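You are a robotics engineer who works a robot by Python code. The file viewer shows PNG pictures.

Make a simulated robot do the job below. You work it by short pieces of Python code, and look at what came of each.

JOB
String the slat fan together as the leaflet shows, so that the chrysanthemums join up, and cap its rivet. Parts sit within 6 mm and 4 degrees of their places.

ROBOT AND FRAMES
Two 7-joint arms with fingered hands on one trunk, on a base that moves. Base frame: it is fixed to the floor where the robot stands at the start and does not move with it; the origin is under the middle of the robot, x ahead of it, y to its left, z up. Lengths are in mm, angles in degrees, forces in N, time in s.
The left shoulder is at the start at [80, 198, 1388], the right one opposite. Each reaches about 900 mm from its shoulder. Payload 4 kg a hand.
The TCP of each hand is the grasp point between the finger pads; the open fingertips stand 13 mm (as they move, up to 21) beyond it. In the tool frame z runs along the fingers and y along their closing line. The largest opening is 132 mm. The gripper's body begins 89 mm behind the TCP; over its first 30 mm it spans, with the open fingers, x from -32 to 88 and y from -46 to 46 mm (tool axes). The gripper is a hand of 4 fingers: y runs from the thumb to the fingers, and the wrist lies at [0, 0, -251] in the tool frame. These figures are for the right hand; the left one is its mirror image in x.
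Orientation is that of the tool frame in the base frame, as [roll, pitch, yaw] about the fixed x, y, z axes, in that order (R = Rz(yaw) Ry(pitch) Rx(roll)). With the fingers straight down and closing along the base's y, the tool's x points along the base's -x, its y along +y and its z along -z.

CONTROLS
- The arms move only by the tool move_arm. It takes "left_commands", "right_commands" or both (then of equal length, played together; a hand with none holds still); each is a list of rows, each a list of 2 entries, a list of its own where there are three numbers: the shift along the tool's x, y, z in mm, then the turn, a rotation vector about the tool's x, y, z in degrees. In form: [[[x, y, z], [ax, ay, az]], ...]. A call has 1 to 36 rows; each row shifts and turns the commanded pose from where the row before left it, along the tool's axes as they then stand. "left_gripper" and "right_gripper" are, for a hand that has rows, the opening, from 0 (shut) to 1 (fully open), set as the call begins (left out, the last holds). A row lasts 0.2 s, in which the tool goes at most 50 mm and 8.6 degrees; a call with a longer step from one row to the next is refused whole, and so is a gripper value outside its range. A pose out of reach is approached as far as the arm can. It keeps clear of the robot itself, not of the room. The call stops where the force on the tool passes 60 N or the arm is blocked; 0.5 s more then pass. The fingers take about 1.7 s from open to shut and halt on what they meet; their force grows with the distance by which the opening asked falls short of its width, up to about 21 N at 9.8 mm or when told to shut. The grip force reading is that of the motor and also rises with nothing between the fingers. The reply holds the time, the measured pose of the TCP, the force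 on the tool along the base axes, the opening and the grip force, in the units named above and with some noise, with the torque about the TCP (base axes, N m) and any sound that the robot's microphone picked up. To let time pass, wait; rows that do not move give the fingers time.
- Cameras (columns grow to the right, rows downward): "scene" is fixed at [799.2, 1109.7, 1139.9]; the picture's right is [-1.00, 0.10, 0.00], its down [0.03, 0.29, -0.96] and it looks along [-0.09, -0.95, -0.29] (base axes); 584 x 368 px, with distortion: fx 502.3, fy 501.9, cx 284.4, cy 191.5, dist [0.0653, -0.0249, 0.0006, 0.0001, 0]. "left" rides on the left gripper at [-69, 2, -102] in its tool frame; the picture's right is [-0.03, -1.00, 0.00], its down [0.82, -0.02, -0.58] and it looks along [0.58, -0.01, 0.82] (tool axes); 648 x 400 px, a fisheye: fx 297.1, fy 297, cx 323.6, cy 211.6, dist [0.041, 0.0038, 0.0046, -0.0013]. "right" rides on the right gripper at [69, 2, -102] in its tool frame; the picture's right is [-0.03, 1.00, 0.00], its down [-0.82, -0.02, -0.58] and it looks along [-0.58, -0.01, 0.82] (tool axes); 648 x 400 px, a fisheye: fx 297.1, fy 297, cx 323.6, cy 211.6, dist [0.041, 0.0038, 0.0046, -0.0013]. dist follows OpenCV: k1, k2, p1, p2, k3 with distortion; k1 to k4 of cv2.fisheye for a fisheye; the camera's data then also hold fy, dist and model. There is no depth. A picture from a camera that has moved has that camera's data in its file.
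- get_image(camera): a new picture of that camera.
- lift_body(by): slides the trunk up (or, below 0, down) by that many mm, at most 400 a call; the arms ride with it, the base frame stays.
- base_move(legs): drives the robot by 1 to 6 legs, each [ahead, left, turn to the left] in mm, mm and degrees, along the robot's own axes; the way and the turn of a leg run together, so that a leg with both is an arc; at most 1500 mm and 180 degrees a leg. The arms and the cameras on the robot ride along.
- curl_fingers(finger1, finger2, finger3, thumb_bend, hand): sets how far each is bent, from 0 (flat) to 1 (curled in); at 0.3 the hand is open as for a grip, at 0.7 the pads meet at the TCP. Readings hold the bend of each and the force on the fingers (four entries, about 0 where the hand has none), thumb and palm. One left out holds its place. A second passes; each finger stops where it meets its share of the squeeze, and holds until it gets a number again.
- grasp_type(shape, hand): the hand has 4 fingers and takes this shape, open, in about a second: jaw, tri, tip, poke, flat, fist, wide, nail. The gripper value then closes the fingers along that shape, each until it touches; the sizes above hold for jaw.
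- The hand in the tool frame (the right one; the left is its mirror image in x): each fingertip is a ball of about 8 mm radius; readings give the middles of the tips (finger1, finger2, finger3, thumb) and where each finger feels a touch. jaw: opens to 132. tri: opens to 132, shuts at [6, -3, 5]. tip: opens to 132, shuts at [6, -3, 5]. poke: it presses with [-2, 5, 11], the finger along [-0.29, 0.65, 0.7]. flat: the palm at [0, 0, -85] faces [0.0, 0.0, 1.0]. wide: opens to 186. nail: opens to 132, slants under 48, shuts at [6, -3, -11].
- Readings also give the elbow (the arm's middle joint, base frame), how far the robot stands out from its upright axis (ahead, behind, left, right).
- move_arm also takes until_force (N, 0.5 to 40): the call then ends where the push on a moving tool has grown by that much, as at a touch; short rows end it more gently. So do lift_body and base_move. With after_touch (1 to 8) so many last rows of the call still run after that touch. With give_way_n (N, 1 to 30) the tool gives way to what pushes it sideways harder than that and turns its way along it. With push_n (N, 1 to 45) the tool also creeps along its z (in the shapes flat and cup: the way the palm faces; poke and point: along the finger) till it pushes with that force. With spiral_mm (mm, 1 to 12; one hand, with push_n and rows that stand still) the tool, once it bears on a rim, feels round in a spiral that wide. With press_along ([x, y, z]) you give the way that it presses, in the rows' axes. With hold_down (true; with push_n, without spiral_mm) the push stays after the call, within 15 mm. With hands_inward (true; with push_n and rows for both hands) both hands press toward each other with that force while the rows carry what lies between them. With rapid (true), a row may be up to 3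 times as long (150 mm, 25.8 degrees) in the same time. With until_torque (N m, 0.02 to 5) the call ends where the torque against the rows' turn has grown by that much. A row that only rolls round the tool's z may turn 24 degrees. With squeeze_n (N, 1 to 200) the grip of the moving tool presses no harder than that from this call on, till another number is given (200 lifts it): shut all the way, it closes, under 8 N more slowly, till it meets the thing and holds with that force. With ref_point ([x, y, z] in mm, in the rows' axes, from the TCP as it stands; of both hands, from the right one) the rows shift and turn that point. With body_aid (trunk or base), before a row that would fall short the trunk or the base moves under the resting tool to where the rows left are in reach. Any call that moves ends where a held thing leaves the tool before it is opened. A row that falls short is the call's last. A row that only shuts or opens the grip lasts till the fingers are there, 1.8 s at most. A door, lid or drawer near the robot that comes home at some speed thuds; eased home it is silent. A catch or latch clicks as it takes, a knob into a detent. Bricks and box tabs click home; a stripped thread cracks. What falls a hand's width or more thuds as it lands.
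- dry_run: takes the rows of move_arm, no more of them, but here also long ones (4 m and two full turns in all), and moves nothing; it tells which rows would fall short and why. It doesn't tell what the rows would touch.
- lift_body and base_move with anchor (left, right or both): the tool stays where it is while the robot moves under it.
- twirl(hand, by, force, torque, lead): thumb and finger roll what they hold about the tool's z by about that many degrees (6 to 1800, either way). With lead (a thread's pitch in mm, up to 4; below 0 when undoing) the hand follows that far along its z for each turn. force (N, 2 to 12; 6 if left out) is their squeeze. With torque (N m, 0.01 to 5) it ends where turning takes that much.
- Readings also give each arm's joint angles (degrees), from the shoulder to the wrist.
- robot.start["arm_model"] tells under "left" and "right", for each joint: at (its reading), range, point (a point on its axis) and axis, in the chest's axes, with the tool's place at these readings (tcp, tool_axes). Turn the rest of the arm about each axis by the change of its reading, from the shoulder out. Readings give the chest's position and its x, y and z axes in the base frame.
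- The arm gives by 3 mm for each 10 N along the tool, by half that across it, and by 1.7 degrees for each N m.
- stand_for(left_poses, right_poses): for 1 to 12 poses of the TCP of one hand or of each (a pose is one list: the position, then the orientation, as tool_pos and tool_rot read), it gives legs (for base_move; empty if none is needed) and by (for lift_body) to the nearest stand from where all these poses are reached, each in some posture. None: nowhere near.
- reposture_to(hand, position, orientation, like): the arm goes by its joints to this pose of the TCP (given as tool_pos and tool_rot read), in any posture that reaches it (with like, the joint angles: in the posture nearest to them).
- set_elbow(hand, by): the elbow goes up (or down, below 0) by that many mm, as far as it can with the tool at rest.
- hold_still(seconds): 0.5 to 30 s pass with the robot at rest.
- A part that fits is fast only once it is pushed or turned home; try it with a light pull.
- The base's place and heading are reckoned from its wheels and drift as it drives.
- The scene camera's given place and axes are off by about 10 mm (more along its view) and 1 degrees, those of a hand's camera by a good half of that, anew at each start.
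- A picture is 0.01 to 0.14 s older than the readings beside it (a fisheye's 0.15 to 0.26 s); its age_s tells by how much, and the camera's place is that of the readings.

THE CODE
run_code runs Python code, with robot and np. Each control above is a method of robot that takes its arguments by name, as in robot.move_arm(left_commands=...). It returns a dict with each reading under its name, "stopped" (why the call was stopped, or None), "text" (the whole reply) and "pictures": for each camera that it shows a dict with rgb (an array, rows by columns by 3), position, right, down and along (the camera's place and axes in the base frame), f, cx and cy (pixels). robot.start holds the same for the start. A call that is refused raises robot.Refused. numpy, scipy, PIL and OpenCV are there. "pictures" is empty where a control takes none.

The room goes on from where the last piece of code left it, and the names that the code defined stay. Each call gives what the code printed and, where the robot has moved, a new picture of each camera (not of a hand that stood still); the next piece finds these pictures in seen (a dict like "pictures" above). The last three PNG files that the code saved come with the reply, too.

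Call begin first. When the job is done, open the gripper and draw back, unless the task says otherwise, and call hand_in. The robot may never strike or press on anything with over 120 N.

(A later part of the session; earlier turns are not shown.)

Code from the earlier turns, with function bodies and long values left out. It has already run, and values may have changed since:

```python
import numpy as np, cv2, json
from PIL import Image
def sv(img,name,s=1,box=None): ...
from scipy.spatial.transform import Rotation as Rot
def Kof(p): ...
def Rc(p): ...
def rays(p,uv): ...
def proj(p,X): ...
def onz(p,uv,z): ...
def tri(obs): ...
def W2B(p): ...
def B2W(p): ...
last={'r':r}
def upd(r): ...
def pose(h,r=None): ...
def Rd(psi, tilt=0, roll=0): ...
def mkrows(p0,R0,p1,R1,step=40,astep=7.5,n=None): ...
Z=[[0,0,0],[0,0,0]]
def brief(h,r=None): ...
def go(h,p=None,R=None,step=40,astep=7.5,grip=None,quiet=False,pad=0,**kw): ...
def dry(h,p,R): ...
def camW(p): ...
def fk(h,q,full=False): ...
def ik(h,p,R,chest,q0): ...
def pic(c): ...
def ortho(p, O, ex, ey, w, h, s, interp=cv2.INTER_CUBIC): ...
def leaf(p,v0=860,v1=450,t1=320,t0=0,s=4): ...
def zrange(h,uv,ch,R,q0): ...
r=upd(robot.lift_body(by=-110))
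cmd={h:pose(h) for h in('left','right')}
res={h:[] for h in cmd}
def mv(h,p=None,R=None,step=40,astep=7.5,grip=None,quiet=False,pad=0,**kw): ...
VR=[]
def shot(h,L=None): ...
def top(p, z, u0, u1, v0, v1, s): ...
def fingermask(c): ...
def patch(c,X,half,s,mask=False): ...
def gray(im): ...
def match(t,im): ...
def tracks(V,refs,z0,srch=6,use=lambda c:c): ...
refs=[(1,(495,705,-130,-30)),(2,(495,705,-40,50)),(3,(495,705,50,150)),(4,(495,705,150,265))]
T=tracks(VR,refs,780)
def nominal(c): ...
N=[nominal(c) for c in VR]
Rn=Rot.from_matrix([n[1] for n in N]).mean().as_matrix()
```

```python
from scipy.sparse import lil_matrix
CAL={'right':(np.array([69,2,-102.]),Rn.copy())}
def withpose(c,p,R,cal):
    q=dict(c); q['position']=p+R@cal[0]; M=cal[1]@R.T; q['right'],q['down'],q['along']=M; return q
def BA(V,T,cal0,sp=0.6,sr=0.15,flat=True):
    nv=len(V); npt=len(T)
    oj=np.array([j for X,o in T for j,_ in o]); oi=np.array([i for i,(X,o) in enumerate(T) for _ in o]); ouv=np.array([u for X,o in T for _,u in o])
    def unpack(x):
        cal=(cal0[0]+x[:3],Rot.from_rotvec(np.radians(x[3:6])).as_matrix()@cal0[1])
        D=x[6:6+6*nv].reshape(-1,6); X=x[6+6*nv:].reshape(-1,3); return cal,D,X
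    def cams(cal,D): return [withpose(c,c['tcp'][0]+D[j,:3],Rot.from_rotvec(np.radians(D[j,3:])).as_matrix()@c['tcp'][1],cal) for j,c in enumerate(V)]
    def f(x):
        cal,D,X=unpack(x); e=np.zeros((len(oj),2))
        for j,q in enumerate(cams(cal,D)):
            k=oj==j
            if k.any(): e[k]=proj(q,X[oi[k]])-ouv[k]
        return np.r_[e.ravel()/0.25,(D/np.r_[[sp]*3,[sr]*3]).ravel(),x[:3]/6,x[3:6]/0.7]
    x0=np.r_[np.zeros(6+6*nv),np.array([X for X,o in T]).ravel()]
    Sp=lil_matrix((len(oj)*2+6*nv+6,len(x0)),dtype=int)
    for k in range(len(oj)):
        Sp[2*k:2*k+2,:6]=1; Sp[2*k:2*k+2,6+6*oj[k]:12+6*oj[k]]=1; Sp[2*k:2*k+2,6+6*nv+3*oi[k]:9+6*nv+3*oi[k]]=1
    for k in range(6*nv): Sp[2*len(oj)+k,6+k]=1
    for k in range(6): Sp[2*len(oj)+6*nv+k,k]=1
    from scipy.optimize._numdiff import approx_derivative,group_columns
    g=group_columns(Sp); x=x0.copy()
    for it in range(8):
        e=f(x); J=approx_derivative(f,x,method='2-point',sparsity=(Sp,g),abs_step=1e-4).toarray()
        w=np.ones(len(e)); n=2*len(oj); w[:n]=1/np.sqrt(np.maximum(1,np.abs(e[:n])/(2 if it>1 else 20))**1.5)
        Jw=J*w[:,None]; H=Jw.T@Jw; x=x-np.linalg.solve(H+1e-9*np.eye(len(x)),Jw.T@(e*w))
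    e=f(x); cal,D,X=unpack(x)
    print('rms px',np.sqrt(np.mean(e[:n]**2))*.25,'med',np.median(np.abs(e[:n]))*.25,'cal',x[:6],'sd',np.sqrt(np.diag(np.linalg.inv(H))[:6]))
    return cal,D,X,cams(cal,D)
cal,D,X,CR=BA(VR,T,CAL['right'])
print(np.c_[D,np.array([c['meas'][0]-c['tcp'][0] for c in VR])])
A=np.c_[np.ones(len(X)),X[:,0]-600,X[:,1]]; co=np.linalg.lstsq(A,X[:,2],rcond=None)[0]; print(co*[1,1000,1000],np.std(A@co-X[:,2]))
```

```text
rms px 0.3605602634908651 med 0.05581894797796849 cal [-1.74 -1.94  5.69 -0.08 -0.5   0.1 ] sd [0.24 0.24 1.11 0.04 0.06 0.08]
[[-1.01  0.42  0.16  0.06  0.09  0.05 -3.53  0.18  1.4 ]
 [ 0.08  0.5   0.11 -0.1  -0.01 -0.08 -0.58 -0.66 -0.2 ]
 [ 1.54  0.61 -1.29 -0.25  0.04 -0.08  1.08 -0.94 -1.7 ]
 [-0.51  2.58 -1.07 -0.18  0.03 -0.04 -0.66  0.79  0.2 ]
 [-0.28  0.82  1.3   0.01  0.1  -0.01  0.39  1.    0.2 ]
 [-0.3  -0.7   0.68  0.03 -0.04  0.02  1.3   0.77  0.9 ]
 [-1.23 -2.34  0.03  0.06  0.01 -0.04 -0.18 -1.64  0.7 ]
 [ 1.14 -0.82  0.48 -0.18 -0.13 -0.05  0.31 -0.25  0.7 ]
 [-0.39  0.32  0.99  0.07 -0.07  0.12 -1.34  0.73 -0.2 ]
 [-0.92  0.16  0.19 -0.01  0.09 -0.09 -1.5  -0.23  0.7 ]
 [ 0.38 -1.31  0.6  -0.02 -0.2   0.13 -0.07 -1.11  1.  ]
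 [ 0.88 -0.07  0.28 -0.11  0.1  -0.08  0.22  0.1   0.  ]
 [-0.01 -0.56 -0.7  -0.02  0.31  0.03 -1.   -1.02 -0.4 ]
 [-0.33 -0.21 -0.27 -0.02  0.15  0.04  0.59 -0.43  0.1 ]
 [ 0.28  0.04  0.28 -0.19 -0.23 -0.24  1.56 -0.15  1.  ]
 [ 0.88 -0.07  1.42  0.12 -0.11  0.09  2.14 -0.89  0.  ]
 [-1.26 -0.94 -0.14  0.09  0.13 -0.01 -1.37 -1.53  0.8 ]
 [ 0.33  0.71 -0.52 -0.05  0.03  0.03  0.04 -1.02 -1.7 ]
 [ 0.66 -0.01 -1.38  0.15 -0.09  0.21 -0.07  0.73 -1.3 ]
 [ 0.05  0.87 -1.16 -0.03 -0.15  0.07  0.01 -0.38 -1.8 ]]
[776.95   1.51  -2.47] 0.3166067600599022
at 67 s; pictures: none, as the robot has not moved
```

```python
CAL['right']=cal
def toolcam(c,h=None):
    h=h or c['hand']; return withpose(c,np.zeros(3),np.eye(3),CAL[h])
def draw_tips(c,tips,s=4,box=(0,0,648,400),rad=8):
    q=toolcam(c); x0,y0,x1,y1=box
    im=cv2.resize(c['rgb'][y0:y1,x0:x1],None,fx=s,fy=s,interpolation=cv2.INTER_CUBIC)
    im=(255*(im/255.)**0.6).astype(np.uint8)
    for t in tips:
        d=np.array(t)-q['position']; L=np.linalg.norm(d); d/=L; a=np.cross(d,[0,1,0.3]); a/=np.linalg.norm(a); b=np.cross(d,a)
        th=np.linspace(0,2*np.pi,40); uv=proj(q,np.array(t)+rad*(np.outer(np.cos(th),a)+np.outer(np.sin(th),b)))
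        for u in uv: cv2.circle(im,(int(round((u[0]-x0+.5)*s-.5)),int(round((u[1]-y0+.5)*s-.5))),1,(0,255,0),-1)
    return im
c=VR[-1]
Image.fromarray(np.hstack([draw_tips(c,last['r']['right_fingertips'],5,(90,130,220,290)),draw_tips(c,last['r']['right_fingertips'],5,(440,130,570,290))])).save('a.png')
mv('right',[500,-50,860],Rd(180))
for g in (0.5,0.3,0.2,0.12):
    r=mv('right',grip=g,pad=4,quiet=True); print(g,r['right_opening'],r['right_fingertips'],r['right_bend'])
c=shot('right'); Image.fromarray(draw_tips(c,last['r']['right_fingertips'],4,(180,100,480,380))).save('b.png')
```

```text
right t=68 p [500.16 -48.43 858.7 ] err [ 0.16  1.57 -1.3   0.3  -0.2   0.1 ] F [ 0.13  0.57 -0.6 ] op 131.8 gf 0.0 stop None chest 1296.7
0.5 65.8 [[18.3, 41.0, 5.6], [-17.8, 41.4, 5.0], [-18.1, -40.9, 4.5], [18.6, -41.5, 4.9]] [0.5, 0.5, 0.5, 0.5]
0.3 39.2 [[18.3, 27.6, 4.8], [-17.8, 27.2, 4.5], [-17.7, -27.1, 5.0], [17.9, -26.7, 5.7]] [0.58, 0.58, 0.58, 0.58]
0.2 27.6 [[17.9, 20.1, 4.8], [-17.9, 21.4, 5.1], [-17.9, -21.5, 4.1], [18.3, -21.1, 5.5]] [0.62, 0.62, 0.62, 0.62]
0.12 14.8 [[18.6, 16.2, 4.9], [-17.8, 16.1, 5.1], [-18.0, -15.3, 5.1], [17.9, -16.2, 5.0]] [0.65, 0.65, 0.65, 0.66]
at 76 s; pictures: scene, right, a.png, b.png
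```

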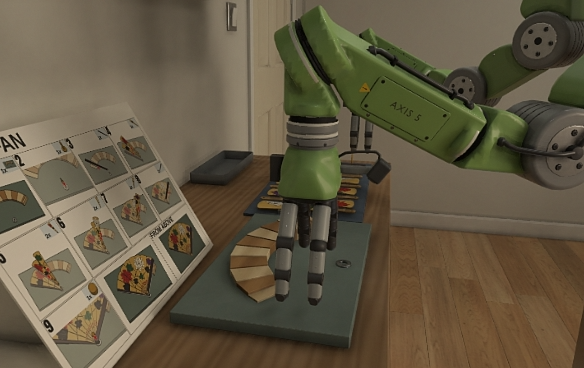

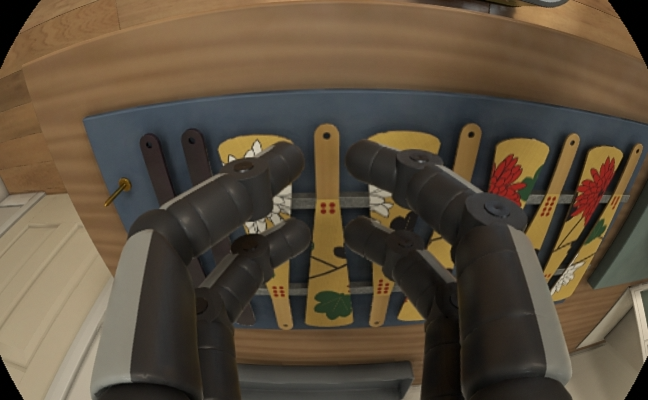

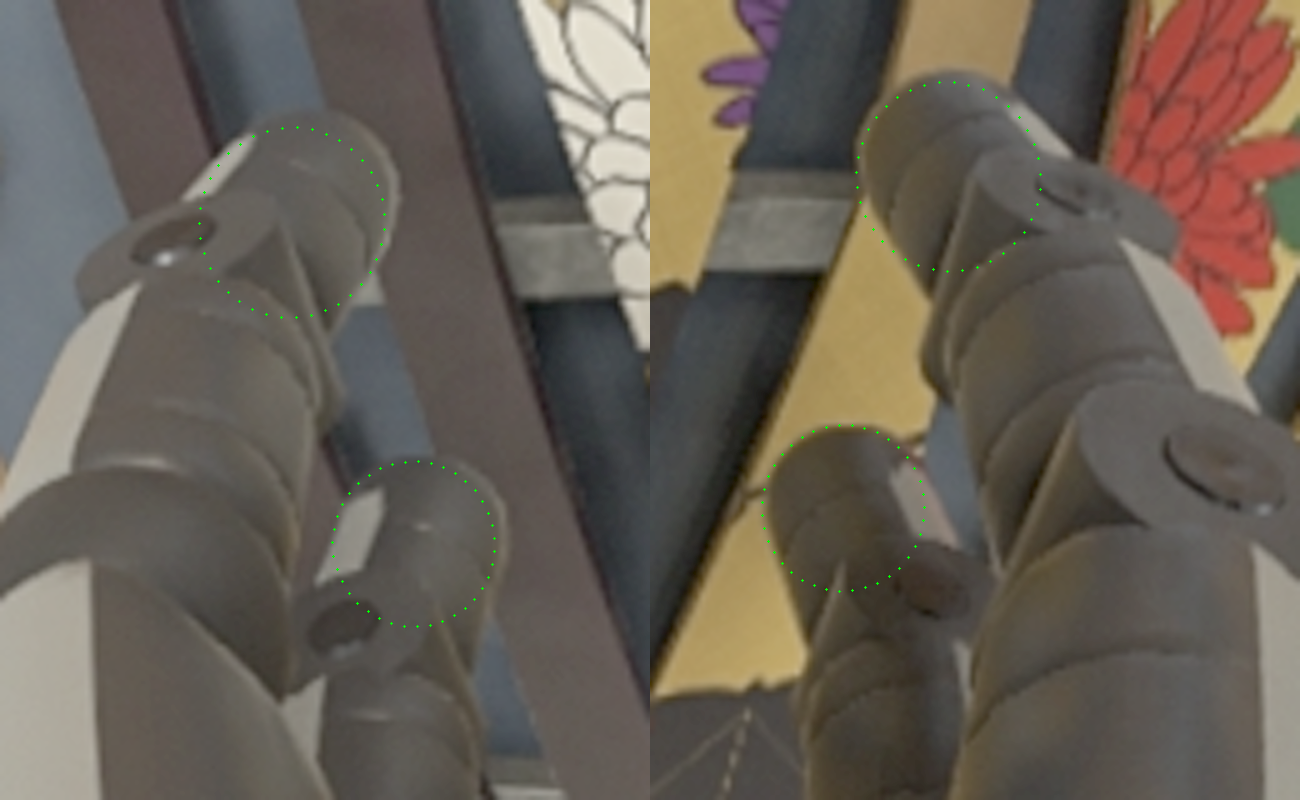

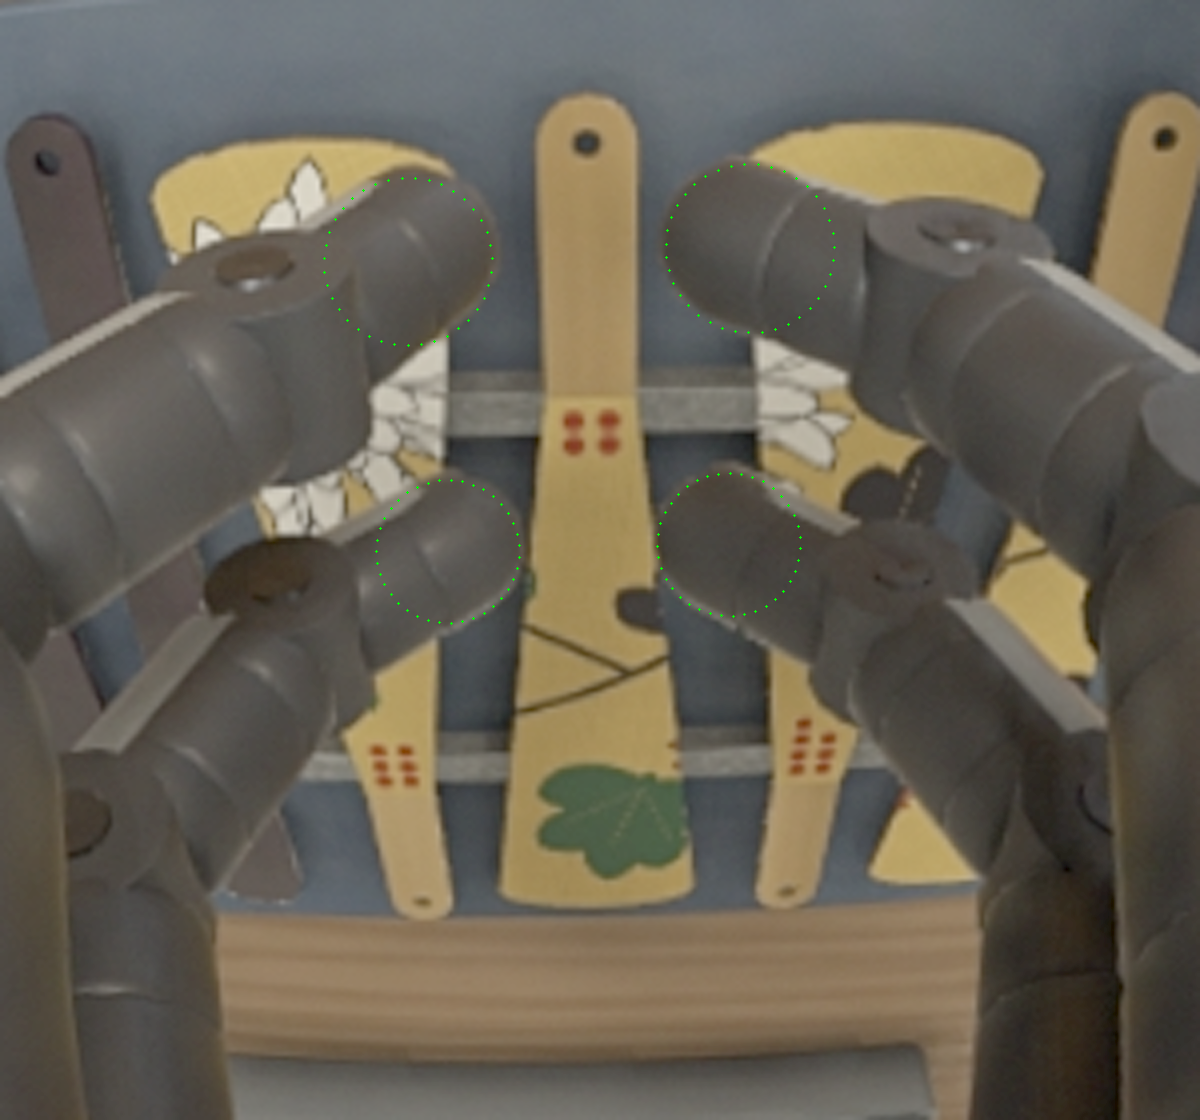

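```python
for c,q in zip(VR,CR): q['mask']=c['mask']
def mosaic(C,z,u0,u1,v0,v1,s,pw=6):
    acc=0;ws=0
    xs,ys=np.meshgrid(np.arange(int((v1-v0)*s))/s,np.arange(int((u1-u0)*s))/s)
    Xg=np.stack([u1-ys,v1-xs,np.full_like(xs,z)],-1)
    for c in C:
        im=top(c,z,u0,u1,v0,v1,s).astype(float); q=dict(c); q['rgb']=c['mask']
        m=cv2.erode(top(q,z,u0,u1,v0,v1,s),np.ones((5,5)))>250
        d=Xg-c['position']; L=np.linalg.norm(d,axis=-1); w=m*((-d[...,2]/L)**2*150/L)**pw
        acc=acc+im*w[...,None]; ws=ws+w
    return (acc/np.maximum(ws,1e-12)[...,None]).astype(np.uint8)
def grid(im,u1,v1,s,st=10,gam=0.75):
    im=(255*(im/255.)**gam).astype(np.uint8).copy(); H,Wd=im.shape[:2]
    for u in range(int(np.floor(u1/st))*st,int(u1-H/s),-st):
        y=int(round((u1-u)*s)); cv2.line(im,(0,y),(8,y),(0,255,255),1)
        if u%(2*st)==0: cv2.putText(im,str(u),(10,y+4),0,0.4,(0,255,255),1)
    for v in range(int(np.floor(v1/st))*st,int(v1-Wd/s),-st):
        x=int(round((v1-v)*s)); cv2.line(im,(x,0),(x,8),(0,255,255),1)
        if v%(2*st)==0: cv2.putText(im,str(v),(x-12,20),0,0.4,(0,255,255),1)
    return im
M=mosaic(CR,777,470,730,-230,290,4)
Image.fromarray(grid(M[:,:1100],730,290,4)).save('a.png')
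Image.fromarray(grid(M[:,1000:],730,40,4)).save('b.png')
```

```text
at 76 s; pictures: a.png, b.png
```

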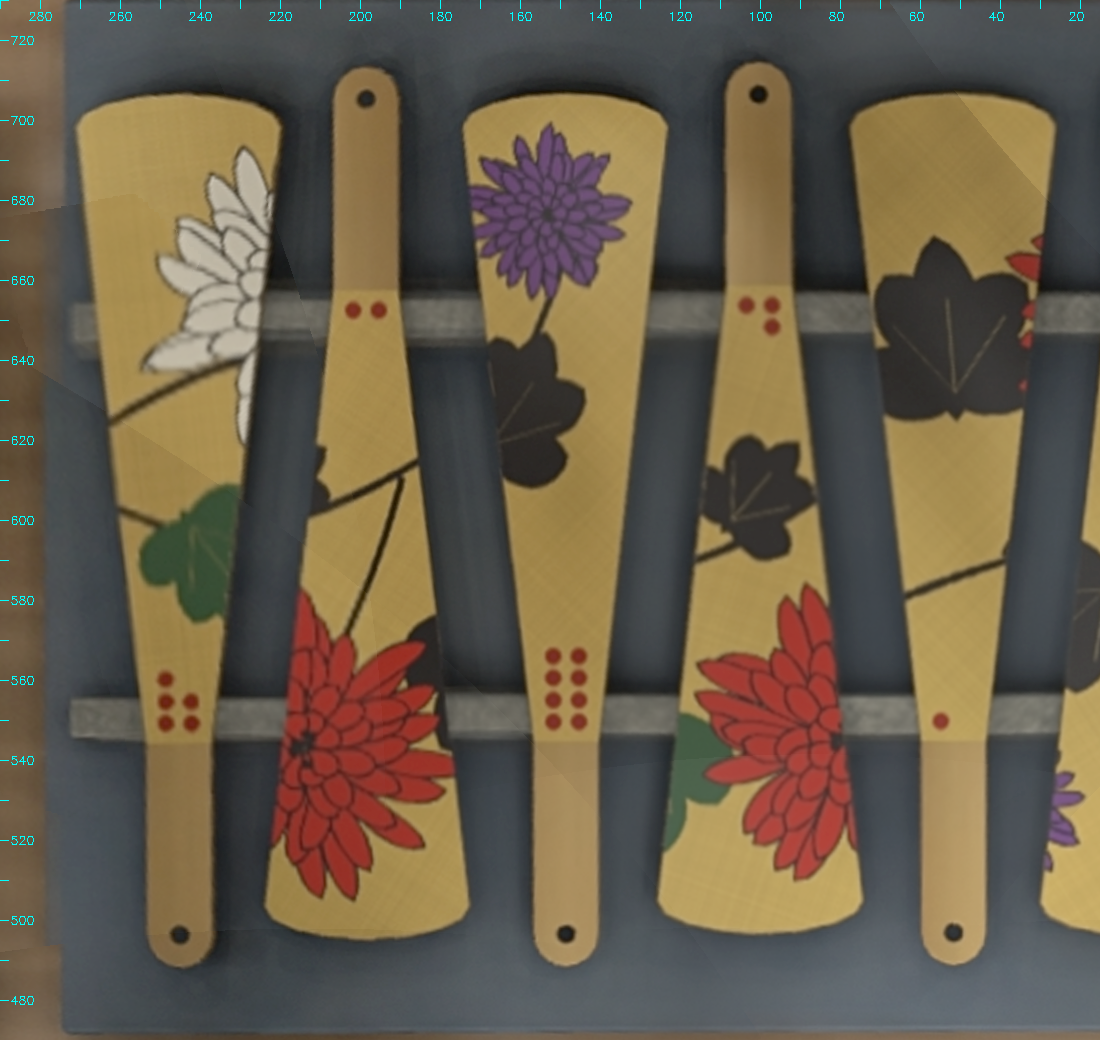

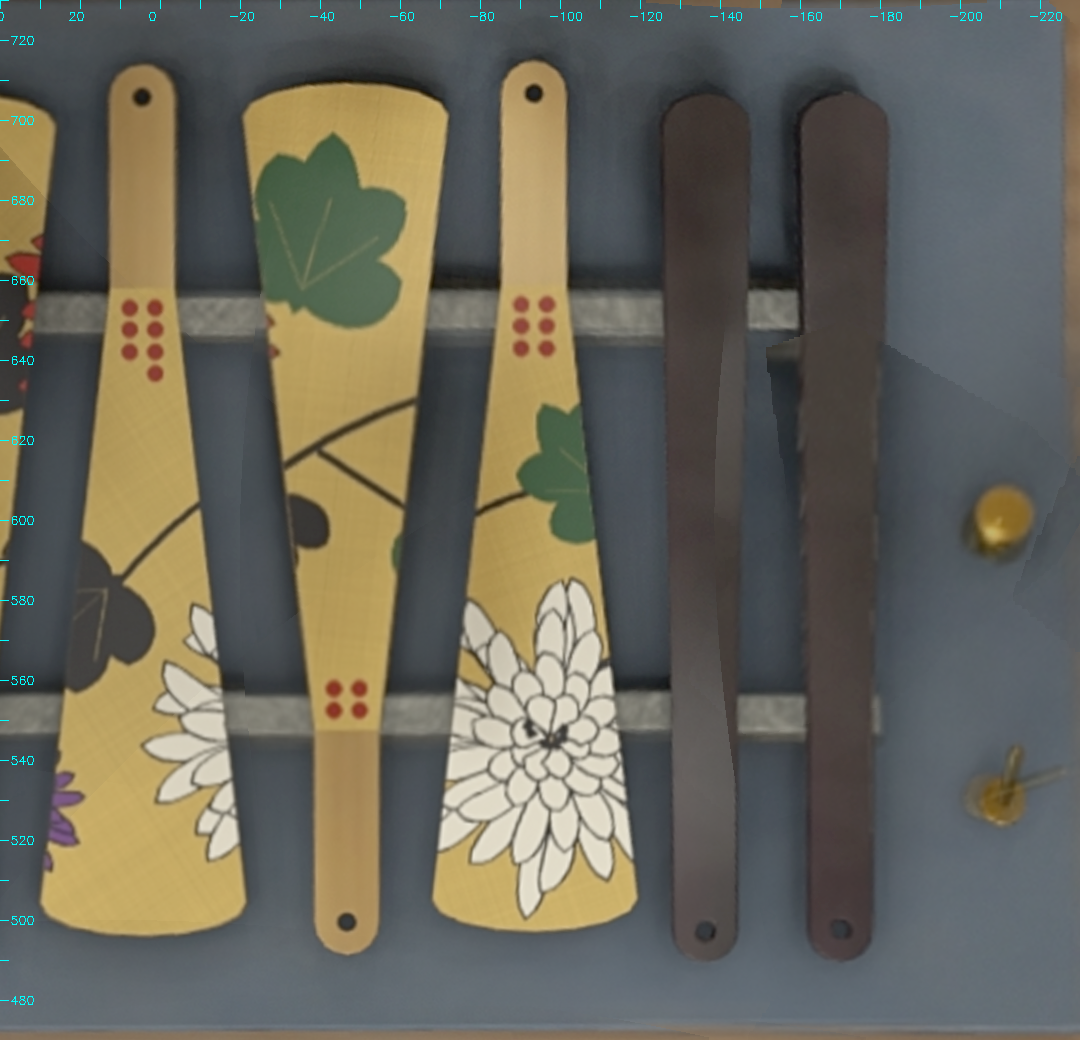

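```python
VP=[]
mv('right',[500,-120,850],Rd(180),grip=1,pad=2)
for u,v,z,psi,t in [(530,-205,845,180,0),(590,-205,850,180,0),(470,-205,850,180,-15),(550,-160,840,100,0)]:
    mv('right',[u,v,z],Rd(psi,t),pad=2); shot('right',VP)
def cal_cam(c,w=0.55):
    p=c['tcp'][0]+w*(c['meas'][0]-c['tcp'][0]); return withpose(c,p,c['meas'][1],CAL[c['hand']])
def crop(c,X,half,s,gam=0.7):
    u,v=proj(c,X)[0]; x0,y0=int(round(u))-half,int(round(v))-half
    im=cv2.warpAffine(c['rgb'],np.array([[s,0,-x0*s],[0,s,-y0*s]],float),(2*half*s,2*half*s),flags=cv2.INTER_CUBIC)
    im=(255*(im/255.)**gam).astype(np.uint8)
    for k in range(0,2*half):
        if (x0+k)%10==0: cv2.line(im,(k*s,0),(k*s,6),(0,255,255),1); cv2.putText(im,str(x0+k),(k*s-12,18),0,0.35,(0,255,255),1)
        if (y0+k)%10==0: cv2.line(im,(0,k*s),(6,k*s),(0,255,255),1); cv2.putText(im,str(y0+k),(8,k*s+4),0,0.35,(0,255,255),1)
    return im,(x0,y0)
CP=[cal_cam(c) for c in VP]
ims=[crop(c,[528,-209,782],40,5) for c in CP]; print([i[1] for i in ims])
ims2=[crop(c,[598,-210,772],40,5) for c in CP]; print([i[1] for i in ims2])
Image.fromarray(np.vstack([np.hstack([i[0] for i in ims]),np.hstack([i[0] for i in ims2])])).save('a.png')
```

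```text
right t=77 p [ 499.16 -119.36  848.8 ] err [-0.84  0.64 -1.2   0.1   0.2   0.1 ] F [-0.13  0.07  0.7 ] op 110.2 gf 0.0 stop None chest 1296.4
right t=79 p [ 529.72 -203.14  845.1 ] err [-0.28  1.86  0.1   0.2   0.2   0.1 ] F [-0.44  0.07 -0.1 ] op 130.9 gf 0.0 stop None chest 1296.4
right t=80 p [ 589.52 -203.16  847.9 ] err [-0.48  1.84 -2.1   0.2   0.2   0.1 ] F [-1.11 -0.46 -0.1 ] op 130.9 gf 0.0 stop None chest 1296.8
right t=81 p [ 470.02 -204.45  848.4 ] err [ 0.02  0.55 -1.6   0.1   0.3   0.13] F [ 0.98 -0.11  0.7 ] op 130.9 gf 0.0 stop None chest 1296.7
right t=84 p [ 549.36 -159.56  839.4 ] err [-0.64  0.44 -0.6   0.02 -0.1   0.  ] F [0.07 0.13 0.2 ] op 130.9 gf 0.0 stop None chest 1296.7
[(275, 105), (272, -2), (278, 151), (239, 177)]
[(277, 190), (274, 112), (279, 197), (341, 182)]
at 84 s; pictures: scene, right, a.png
```

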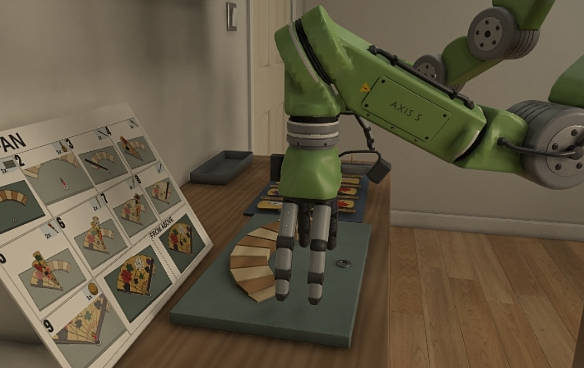

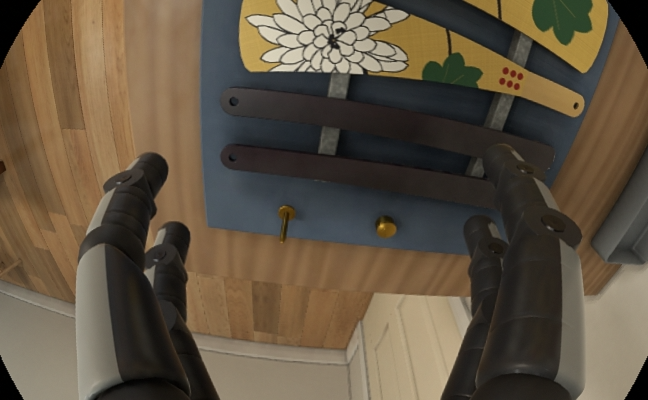

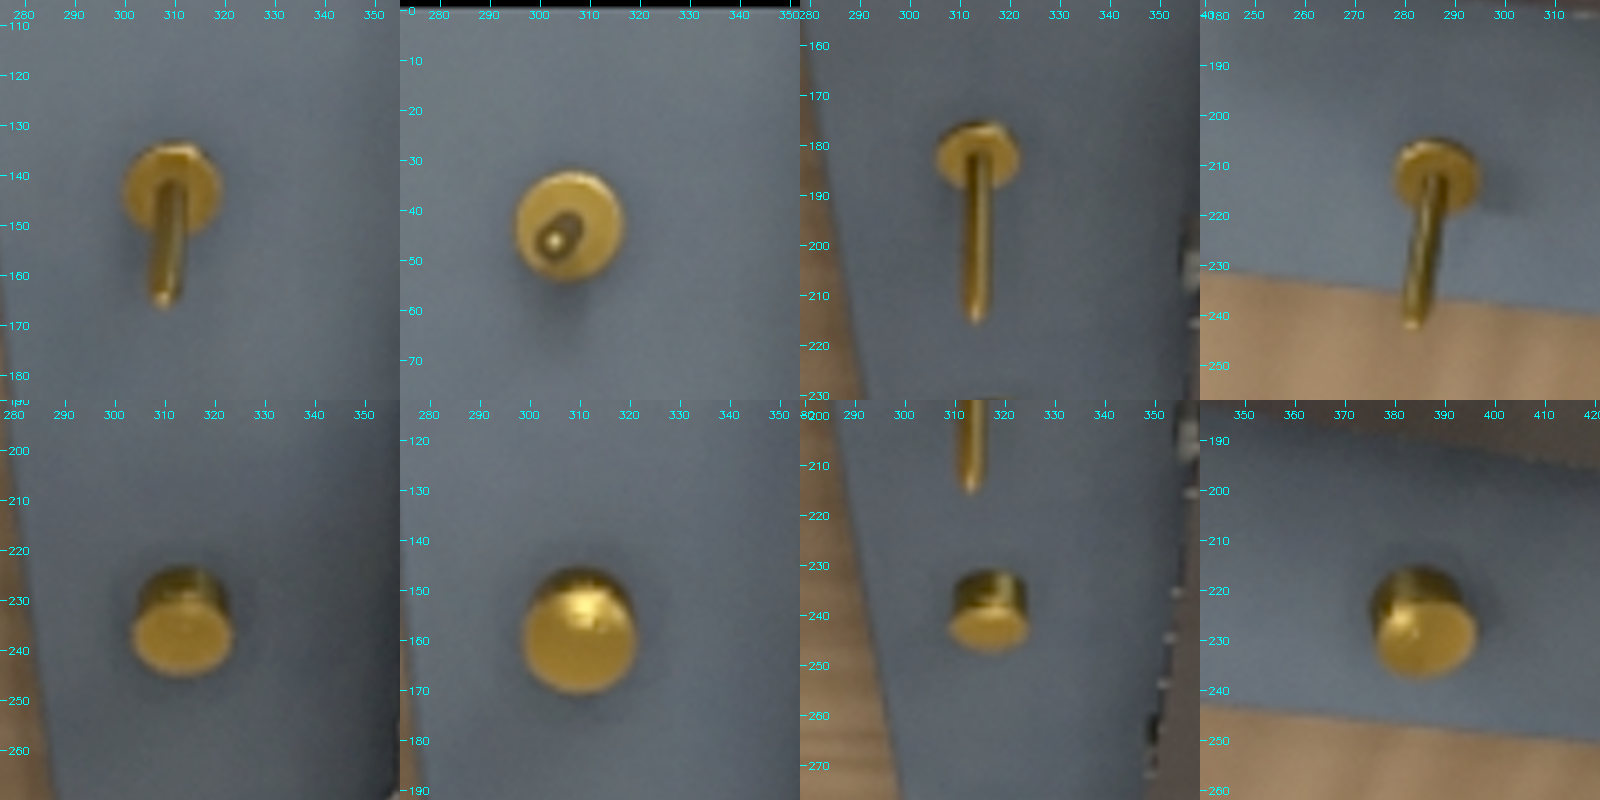

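```python
print('head',tri(list(zip(CP,[(309.4,143.2),(306,43.4),(313.6,182.6),(286.4,212.8)]))))
print('tip',tri(list(zip(CP,[(307.8,165.6),(303,46.2),(313.2,215),(281.4,242.2)]))))
print('cap',tri(list(zip(CP,[(313.6,237.4),(310,160.2),(316.8,242.8),(386.4,229.6)]))))
mv('left',[470,830,890],Rd(0))
VJ=[]
mv('right',[560,200,880],Rd(180))
for u,v,z,psi,t in [(560,440,870,180,0),(545,537,840,180,0),(600,537,880,180,0),(560,620,860,200,0),(500,520,850,130,0),(500,550,850,230,0),(480,537,830,180,-15)]:
    mv('right',[u,v,z],Rd(psi,t),pad=2); shot('right',VJ)
CJ=[cal_cam(c) for c in VJ]
for c in CJ: c['mask']=fingermask(c)
Image.fromarray(grid(top(CJ[2],795,450,720,330,740,3.5),720,740,3.5)).save('a.png')
ims=[crop(c,[490,537,782],40,5) for c in CJ[1:]]; print([i[1] for i in ims])
Image.fromarray(np.vstack([np.hstack([i[0] for i in ims[:3]]),np.hstack([i[0] for i in ims[3:]])])).save('b.png')
```

```text
head (array([ 531.61, -212.7 ,  770.42]), [[-0.1, 0.6], [-0.3, 0.0], [-0.3, 0.3], [-0.7, -0.9]])
tip (array([ 531.5 , -212.62,  801.24]), [[-0.3, -0.0], [-0.3, 0.4], [-0.2, 0.6], [-0.6, -0.9]])
cap (array([ 601.92, -212.71,  775.76]), [[-0.3, 0.3], [-0.1, -0.1], [-0.2, 0.6], [-0.4, -1.1]])
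left t=85 p [470.1  831.78 889.1 ] err [ 0.1   1.78 -0.9  -0.3  -0.2  -0.3 ] F [ 0.98 -0.11  0.1 ] op 131.6 gf 0.0 stop None chest 1304.7
right t=88 p [560.89 201.63 881.1 ] err [ 0.89  1.63  1.1  -0.3  -0.2   0.2 ] F [1.08 0.24 0.1 ] op 130.9 gf 0.2 stop None chest 1315.1
right t=90 p [562.23 441.47 870.3 ] err [ 2.23  1.47  0.3   0.2  -0.   -0.1 ] F [-0.28  0.54 -0.1 ] op 130.9 gf 0.1 stop None chest 1315.1
right t=92 p [544.95 535.96 840.2 ] err [-0.05 -1.04  0.2   0.1   0.1  -0.1 ] F [ 0.03  0.22 -0.2 ] op 130.9 gf 0.0 stop None chest 1308.9
right t=92 p [598.1 537.4 880.1] err [-1.9  0.4  0.1  0.1 -0.  -0.1] F [0.51 0.06 0.2 ] op 130.9 gf 0.0 stop None chest 1301.6
right t=94 p [559.29 621.4  859.6 ] err [-0.71  1.4  -0.4  -0.03  0.09  0.2 ] F [0.64 0.62 0.6 ] op 130.9 gf 0.1 stop None chest 1295.4
right t=96 p [500.06 519.73 849.7 ] err [ 0.06 -0.27 -0.3   0.06 -0.08 -0.1 ] F [-0.5   0.26  0.4 ] op 130.9 gf 0.0 stop None chest 1295.4
right t=100 p [498.82 550.08 850.6 ] err [-1.18  0.08  0.6   0.06  0.08  0.1 ] F [0.26 0.82 0.1 ] op 130.9 gf 0.0 stop None chest 1295.4
right t=102 p [480.46 537.85 830.6 ] err [ 0.46  0.85  0.6  -0.1   0.1  -0.23] F [ 0.25 -0.45  0.4 ] op 130.9 gf 0.1 stop None chest 1296.0
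[(283, 11), (279, -81), (179, -53), (289, 73), (281, 79), (283, 113)]
at 102 s; pictures: scene, right, left, a.png, b.png
```

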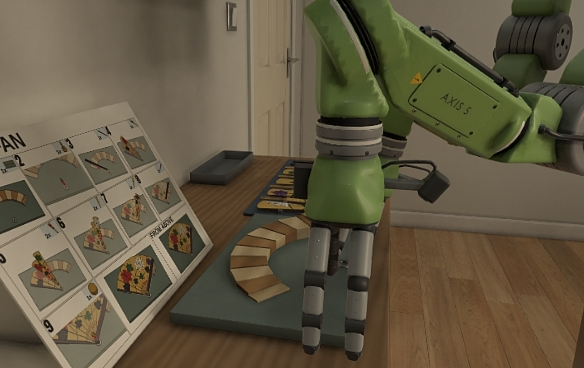

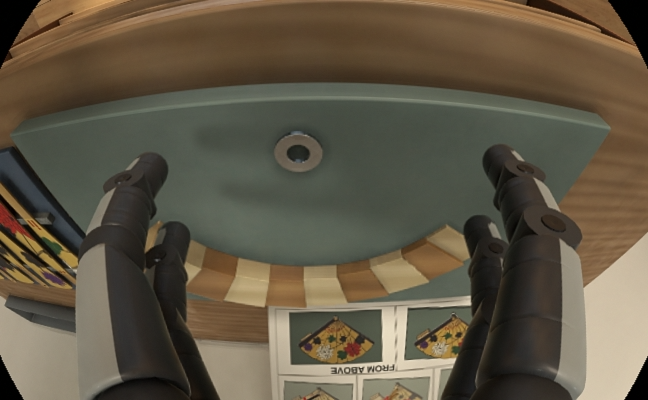

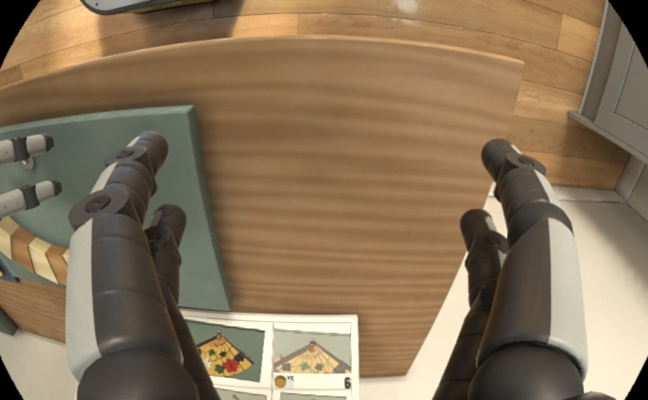

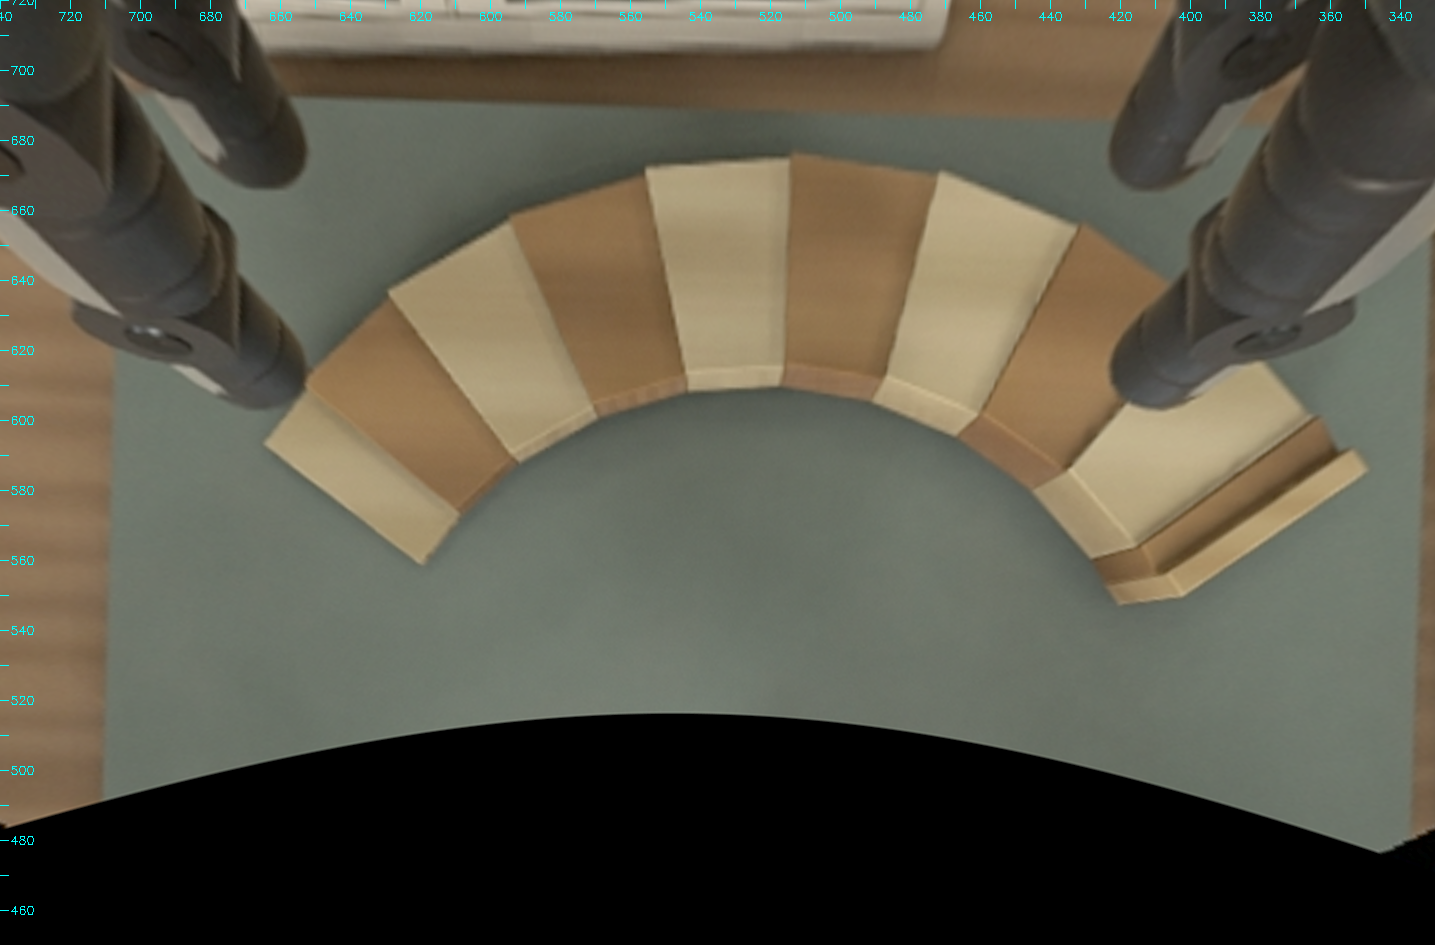

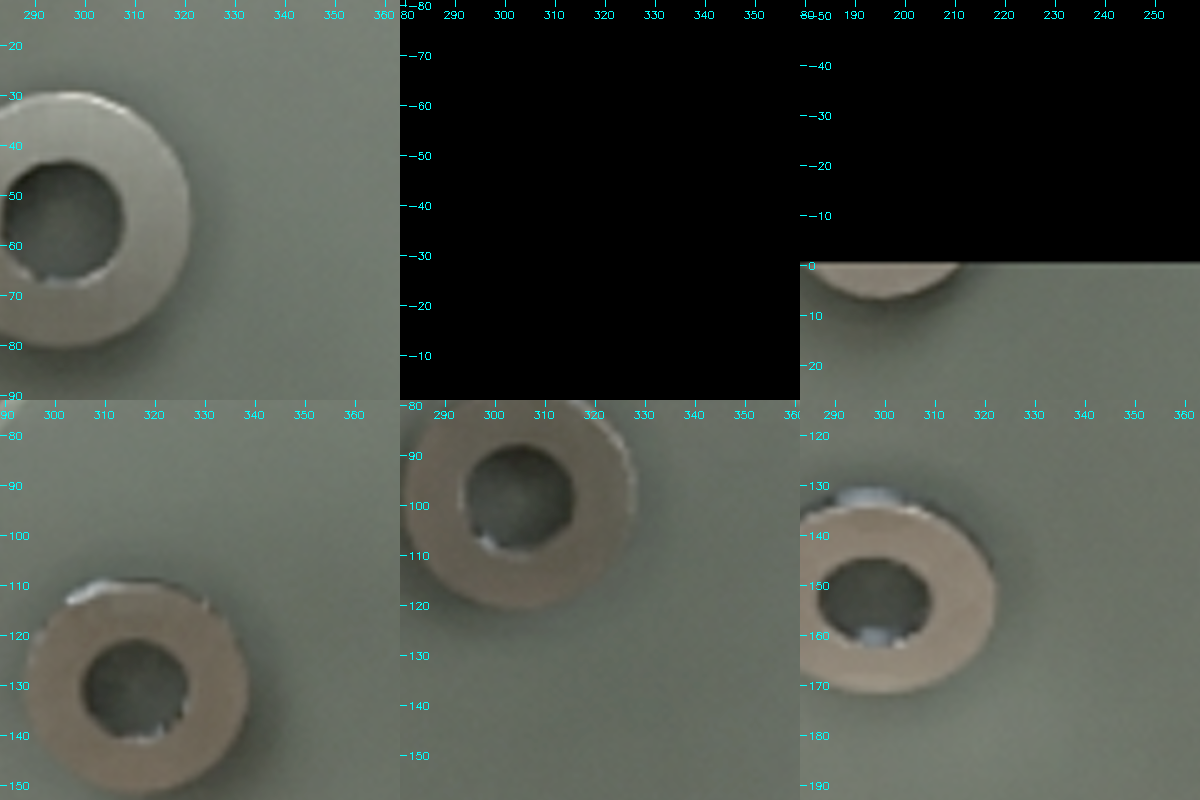

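```python
PIV,e=tri(list(zip([CJ[i] for i in(1,4,5,6)],[(295.6,55.8),(316.2,131),(304.6,98.8),(298,153.4)]))); print(PIV,e)
Image.fromarray(np.hstack([grid(top(CJ[i],PIV[2],PIV[0]-20,PIV[0]+20,PIV[1]-20,PIV[1]+20,10),PIV[0]+20,PIV[1]+20,10,5) for i in(1,4,5,6)])).save('a.png')
def zoom(c,box,s,gam=0.7):
    x0,y0,x1,y1=box
    im=cv2.warpAffine(c['rgb'],np.array([[s,0,-x0*s],[0,s,-y0*s]],float),(int((x1-x0)*s),int((y1-y0)*s)),flags=cv2.INTER_CUBIC)
    im=(255*(im/255.)**gam).astype(np.uint8)
    st=10 if s>=4 else 20
    for x in range(x0,x1):
        if x%st==0: k=int((x-x0)*s); cv2.line(im,(k,0),(k,6),(0,255,255),1); cv2.putText(im,str(x),(k-12,18),0,0.35,(0,255,255),1)
    for y in range(y0,y1):
        if y%st==0: k=int((y-y0)*s); cv2.line(im,(0,k),(6,k),(0,255,255),1); cv2.putText(im,str(y),(8,k+4),0,0.35,(0,255,255),1)
    return im
Image.fromarray(zoom(CJ[1],(110,120,510,300),4)).save('b.png')
Image.fromarray(zoom(CJ[2],(110,40,510,220),4)).save('c.png')
```

```text
[491.3  523.09 779.71] [[-0.6, -1.5], [-0.7, -0.4], [-1.5, 2.6], [-0.3, -0.8]]
at 102 s; pictures: a.png, b.png, c.png
```

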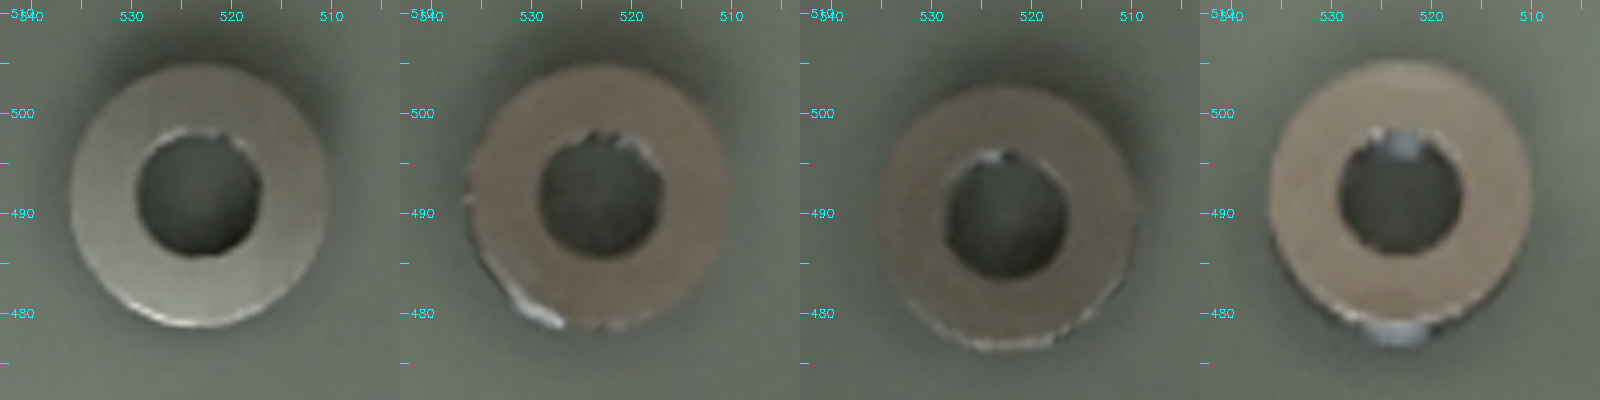

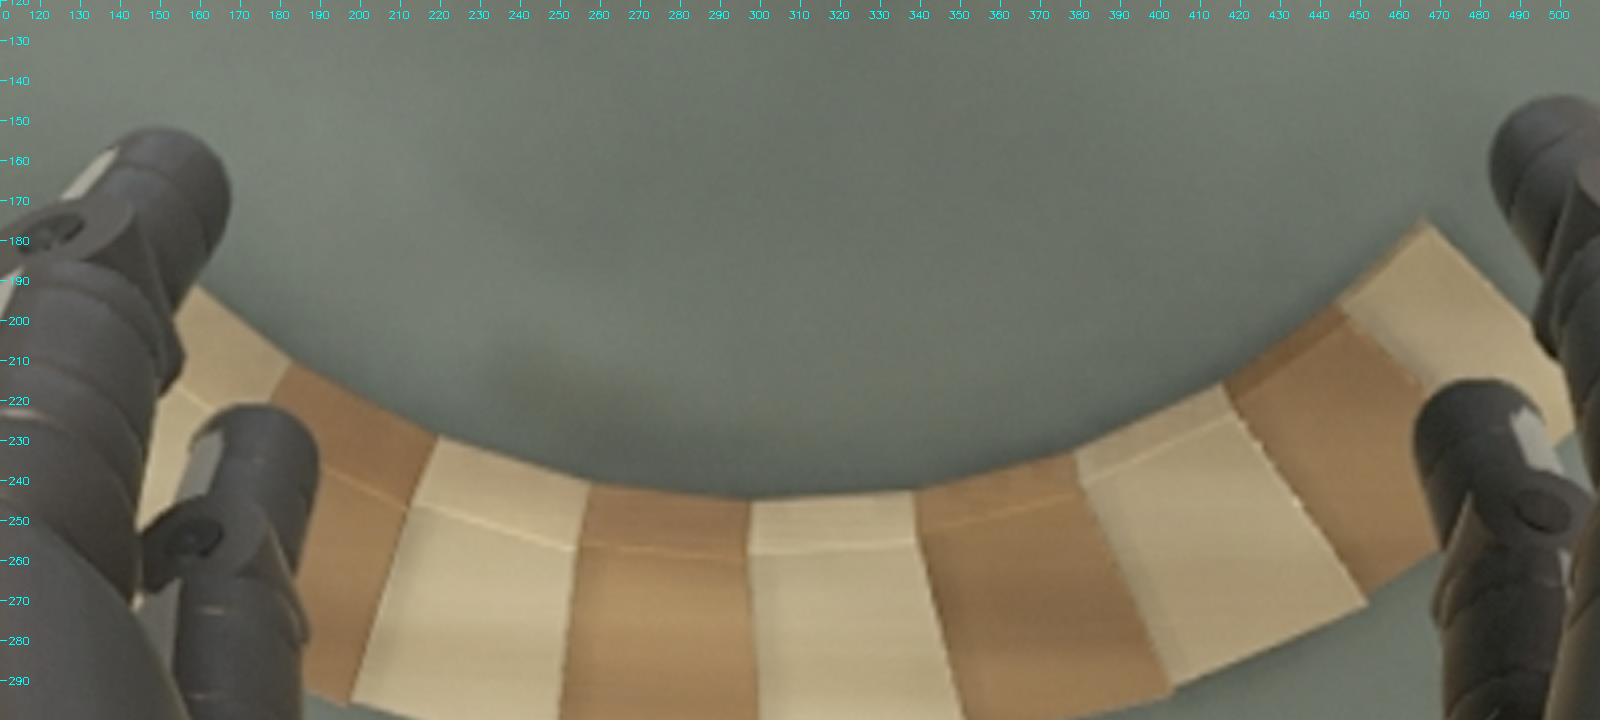

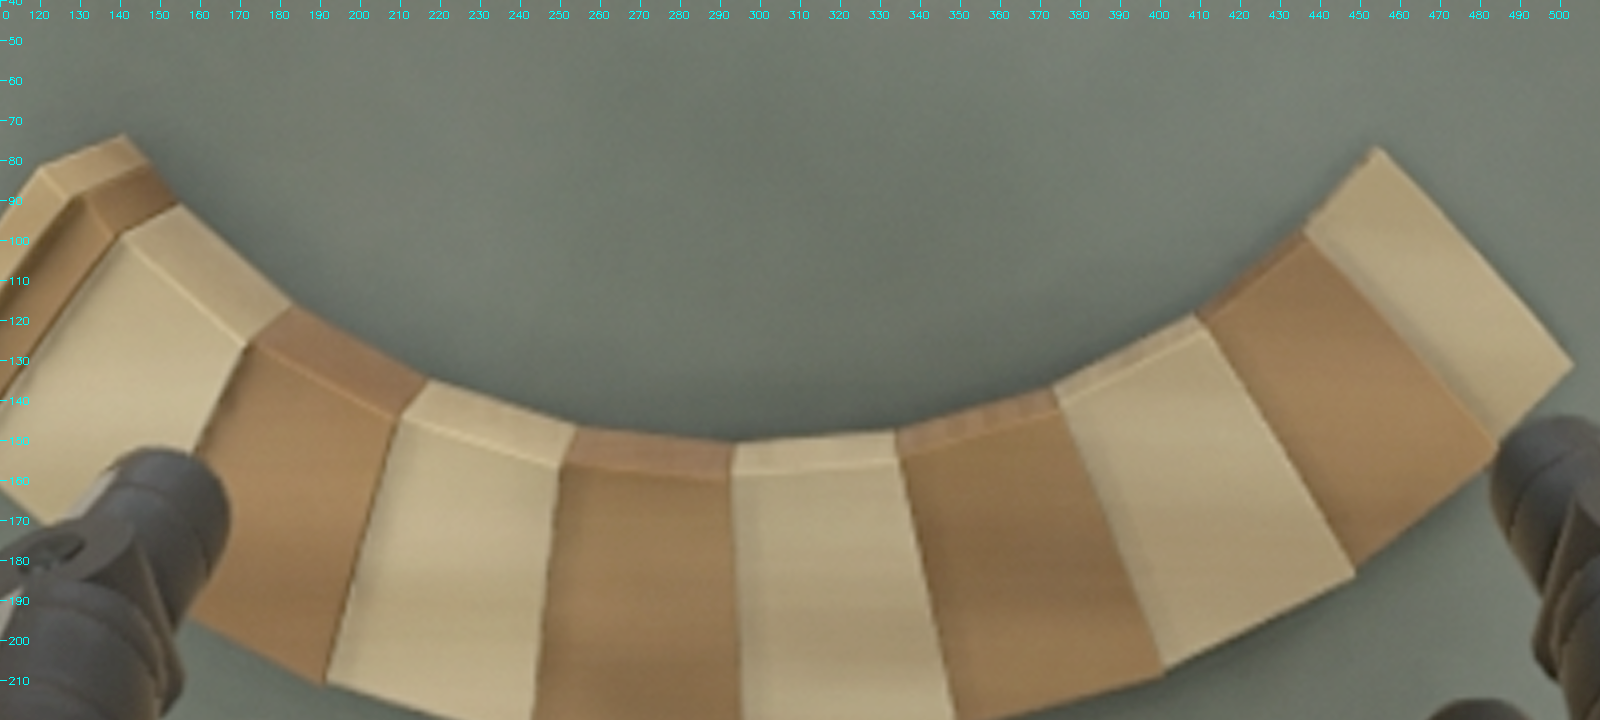

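```python
b2=[(454,76),(436.5,97.5),(408.5,118.5),(373,136.5),(334,147),(293.5,150.5),(254,146.5),(217.5,134.5),(183.5,116),(155,91),(147.5,81.5),(141,73)]
b1=[(465.5,174.5),(444.5,196),(415.5,215.5),(379,232.5),(338.5,242),(298,245),(258,240.5),(220,228.5),(184,210)]
for a,b in zip(b1,b2): print(tri([(CJ[1],a),(CJ[2],b)]))
ZB=777
B1=onz(CJ[1],b1,ZB); B2=onz(CJ[2],b2,ZB)
P0=onz(CJ[1],[(295.6,55.8)],780)[0];print(P0)
def pol(B,P): d=B[:,:2]-P[:2]; return np.c_[np.linalg.norm(d,axis=1),np.degrees(np.arctan2(d[:,1],d[:,0]))]
print(pol(B1,P0).T); print(pol(B2,P0).T)
def height(c,B,uv):
    zs=np.arange(770,820,.05); U=proj(c,np.c_[np.tile(B[:2],(len(zs),1)),zs]); return zs[np.argmin(np.linalg.norm(U-uv,axis=1))]
print([round(height(CJ[1],B1[i+2],uv),1) for i,uv in enumerate([(419,224),(382,243),(340,255),(297,260),(254,257),(212,247)])])
print([round(height(CJ[2],B2[i+2],uv),1) for i,uv in enumerate([(411,123.5),(376,142.5),(335,155),(293,160),(250,157),(209.5,145),(172,127),(139,98.5),(132,89),(120,82)])])
```

```text
(array([560.33, 625.23, 782.01]), [[0.1, -0.0], [-0.1, 0.0]])
(array([576.22, 614.12, 781.97]), [[0.5, -0.0], [-0.4, 0.0]])
(array([592.59, 596.67, 780.15]), [[-0.3, 0.0], [0.3, -0.0]])
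(array([606.36, 572.52, 780.06]), [[-0.7, 0.0], [0.7, -0.1]])
(array([614.32, 544.85, 779.62]), [[-0.5, 0.0], [0.5, -0.0]])
(array([616.04, 516.14, 779.99]), [[-0.9, 0.0], [0.9, -0.0]])
(array([611.76, 487.86, 779.58]), [[-1.1, 0.1], [1.1, -0.0]])
(array([600.78, 461.95, 779.29]), [[-1.1, 0.1], [1.1, -0.0]])
(array([584.42, 438.61, 779.22]), [[-1.4, 0.1], [1.3, 0.0]])
[492.08 523.41 780.  ]
[[126.41 127.47 127.08 127.17 126.43 126.77 126.9  126.51 126.64]
 [ 55.87  46.76  36.    23.32  10.    -3.17 -16.26 -29.18 -42.2 ]]
[[124.94 126.16 125.62 125.51 125.16 125.52 126.25 126.37 127.18 127.59 127.28 127.45]
 [ 56.49  47.5   36.09  23.05   9.74  -3.75 -17.04 -29.99 -43.14 -56.01 -60.09 -63.7 ]]
[np.float64(786.5), np.float64(788.3), np.float64(790.5), np.float64(792.3), np.float64(794.0), np.float64(796.8)]
[np.float64(786.2), np.float64(788.7), np.float64(791.1), np.float64(792.8), np.float64(794.5), np.float64(796.2), np.float64(798.3), np.float64(799.1), np.float64(798.3), np.float64(804.1)]
at 102 s; pictures: none, as the robot has not moved
```

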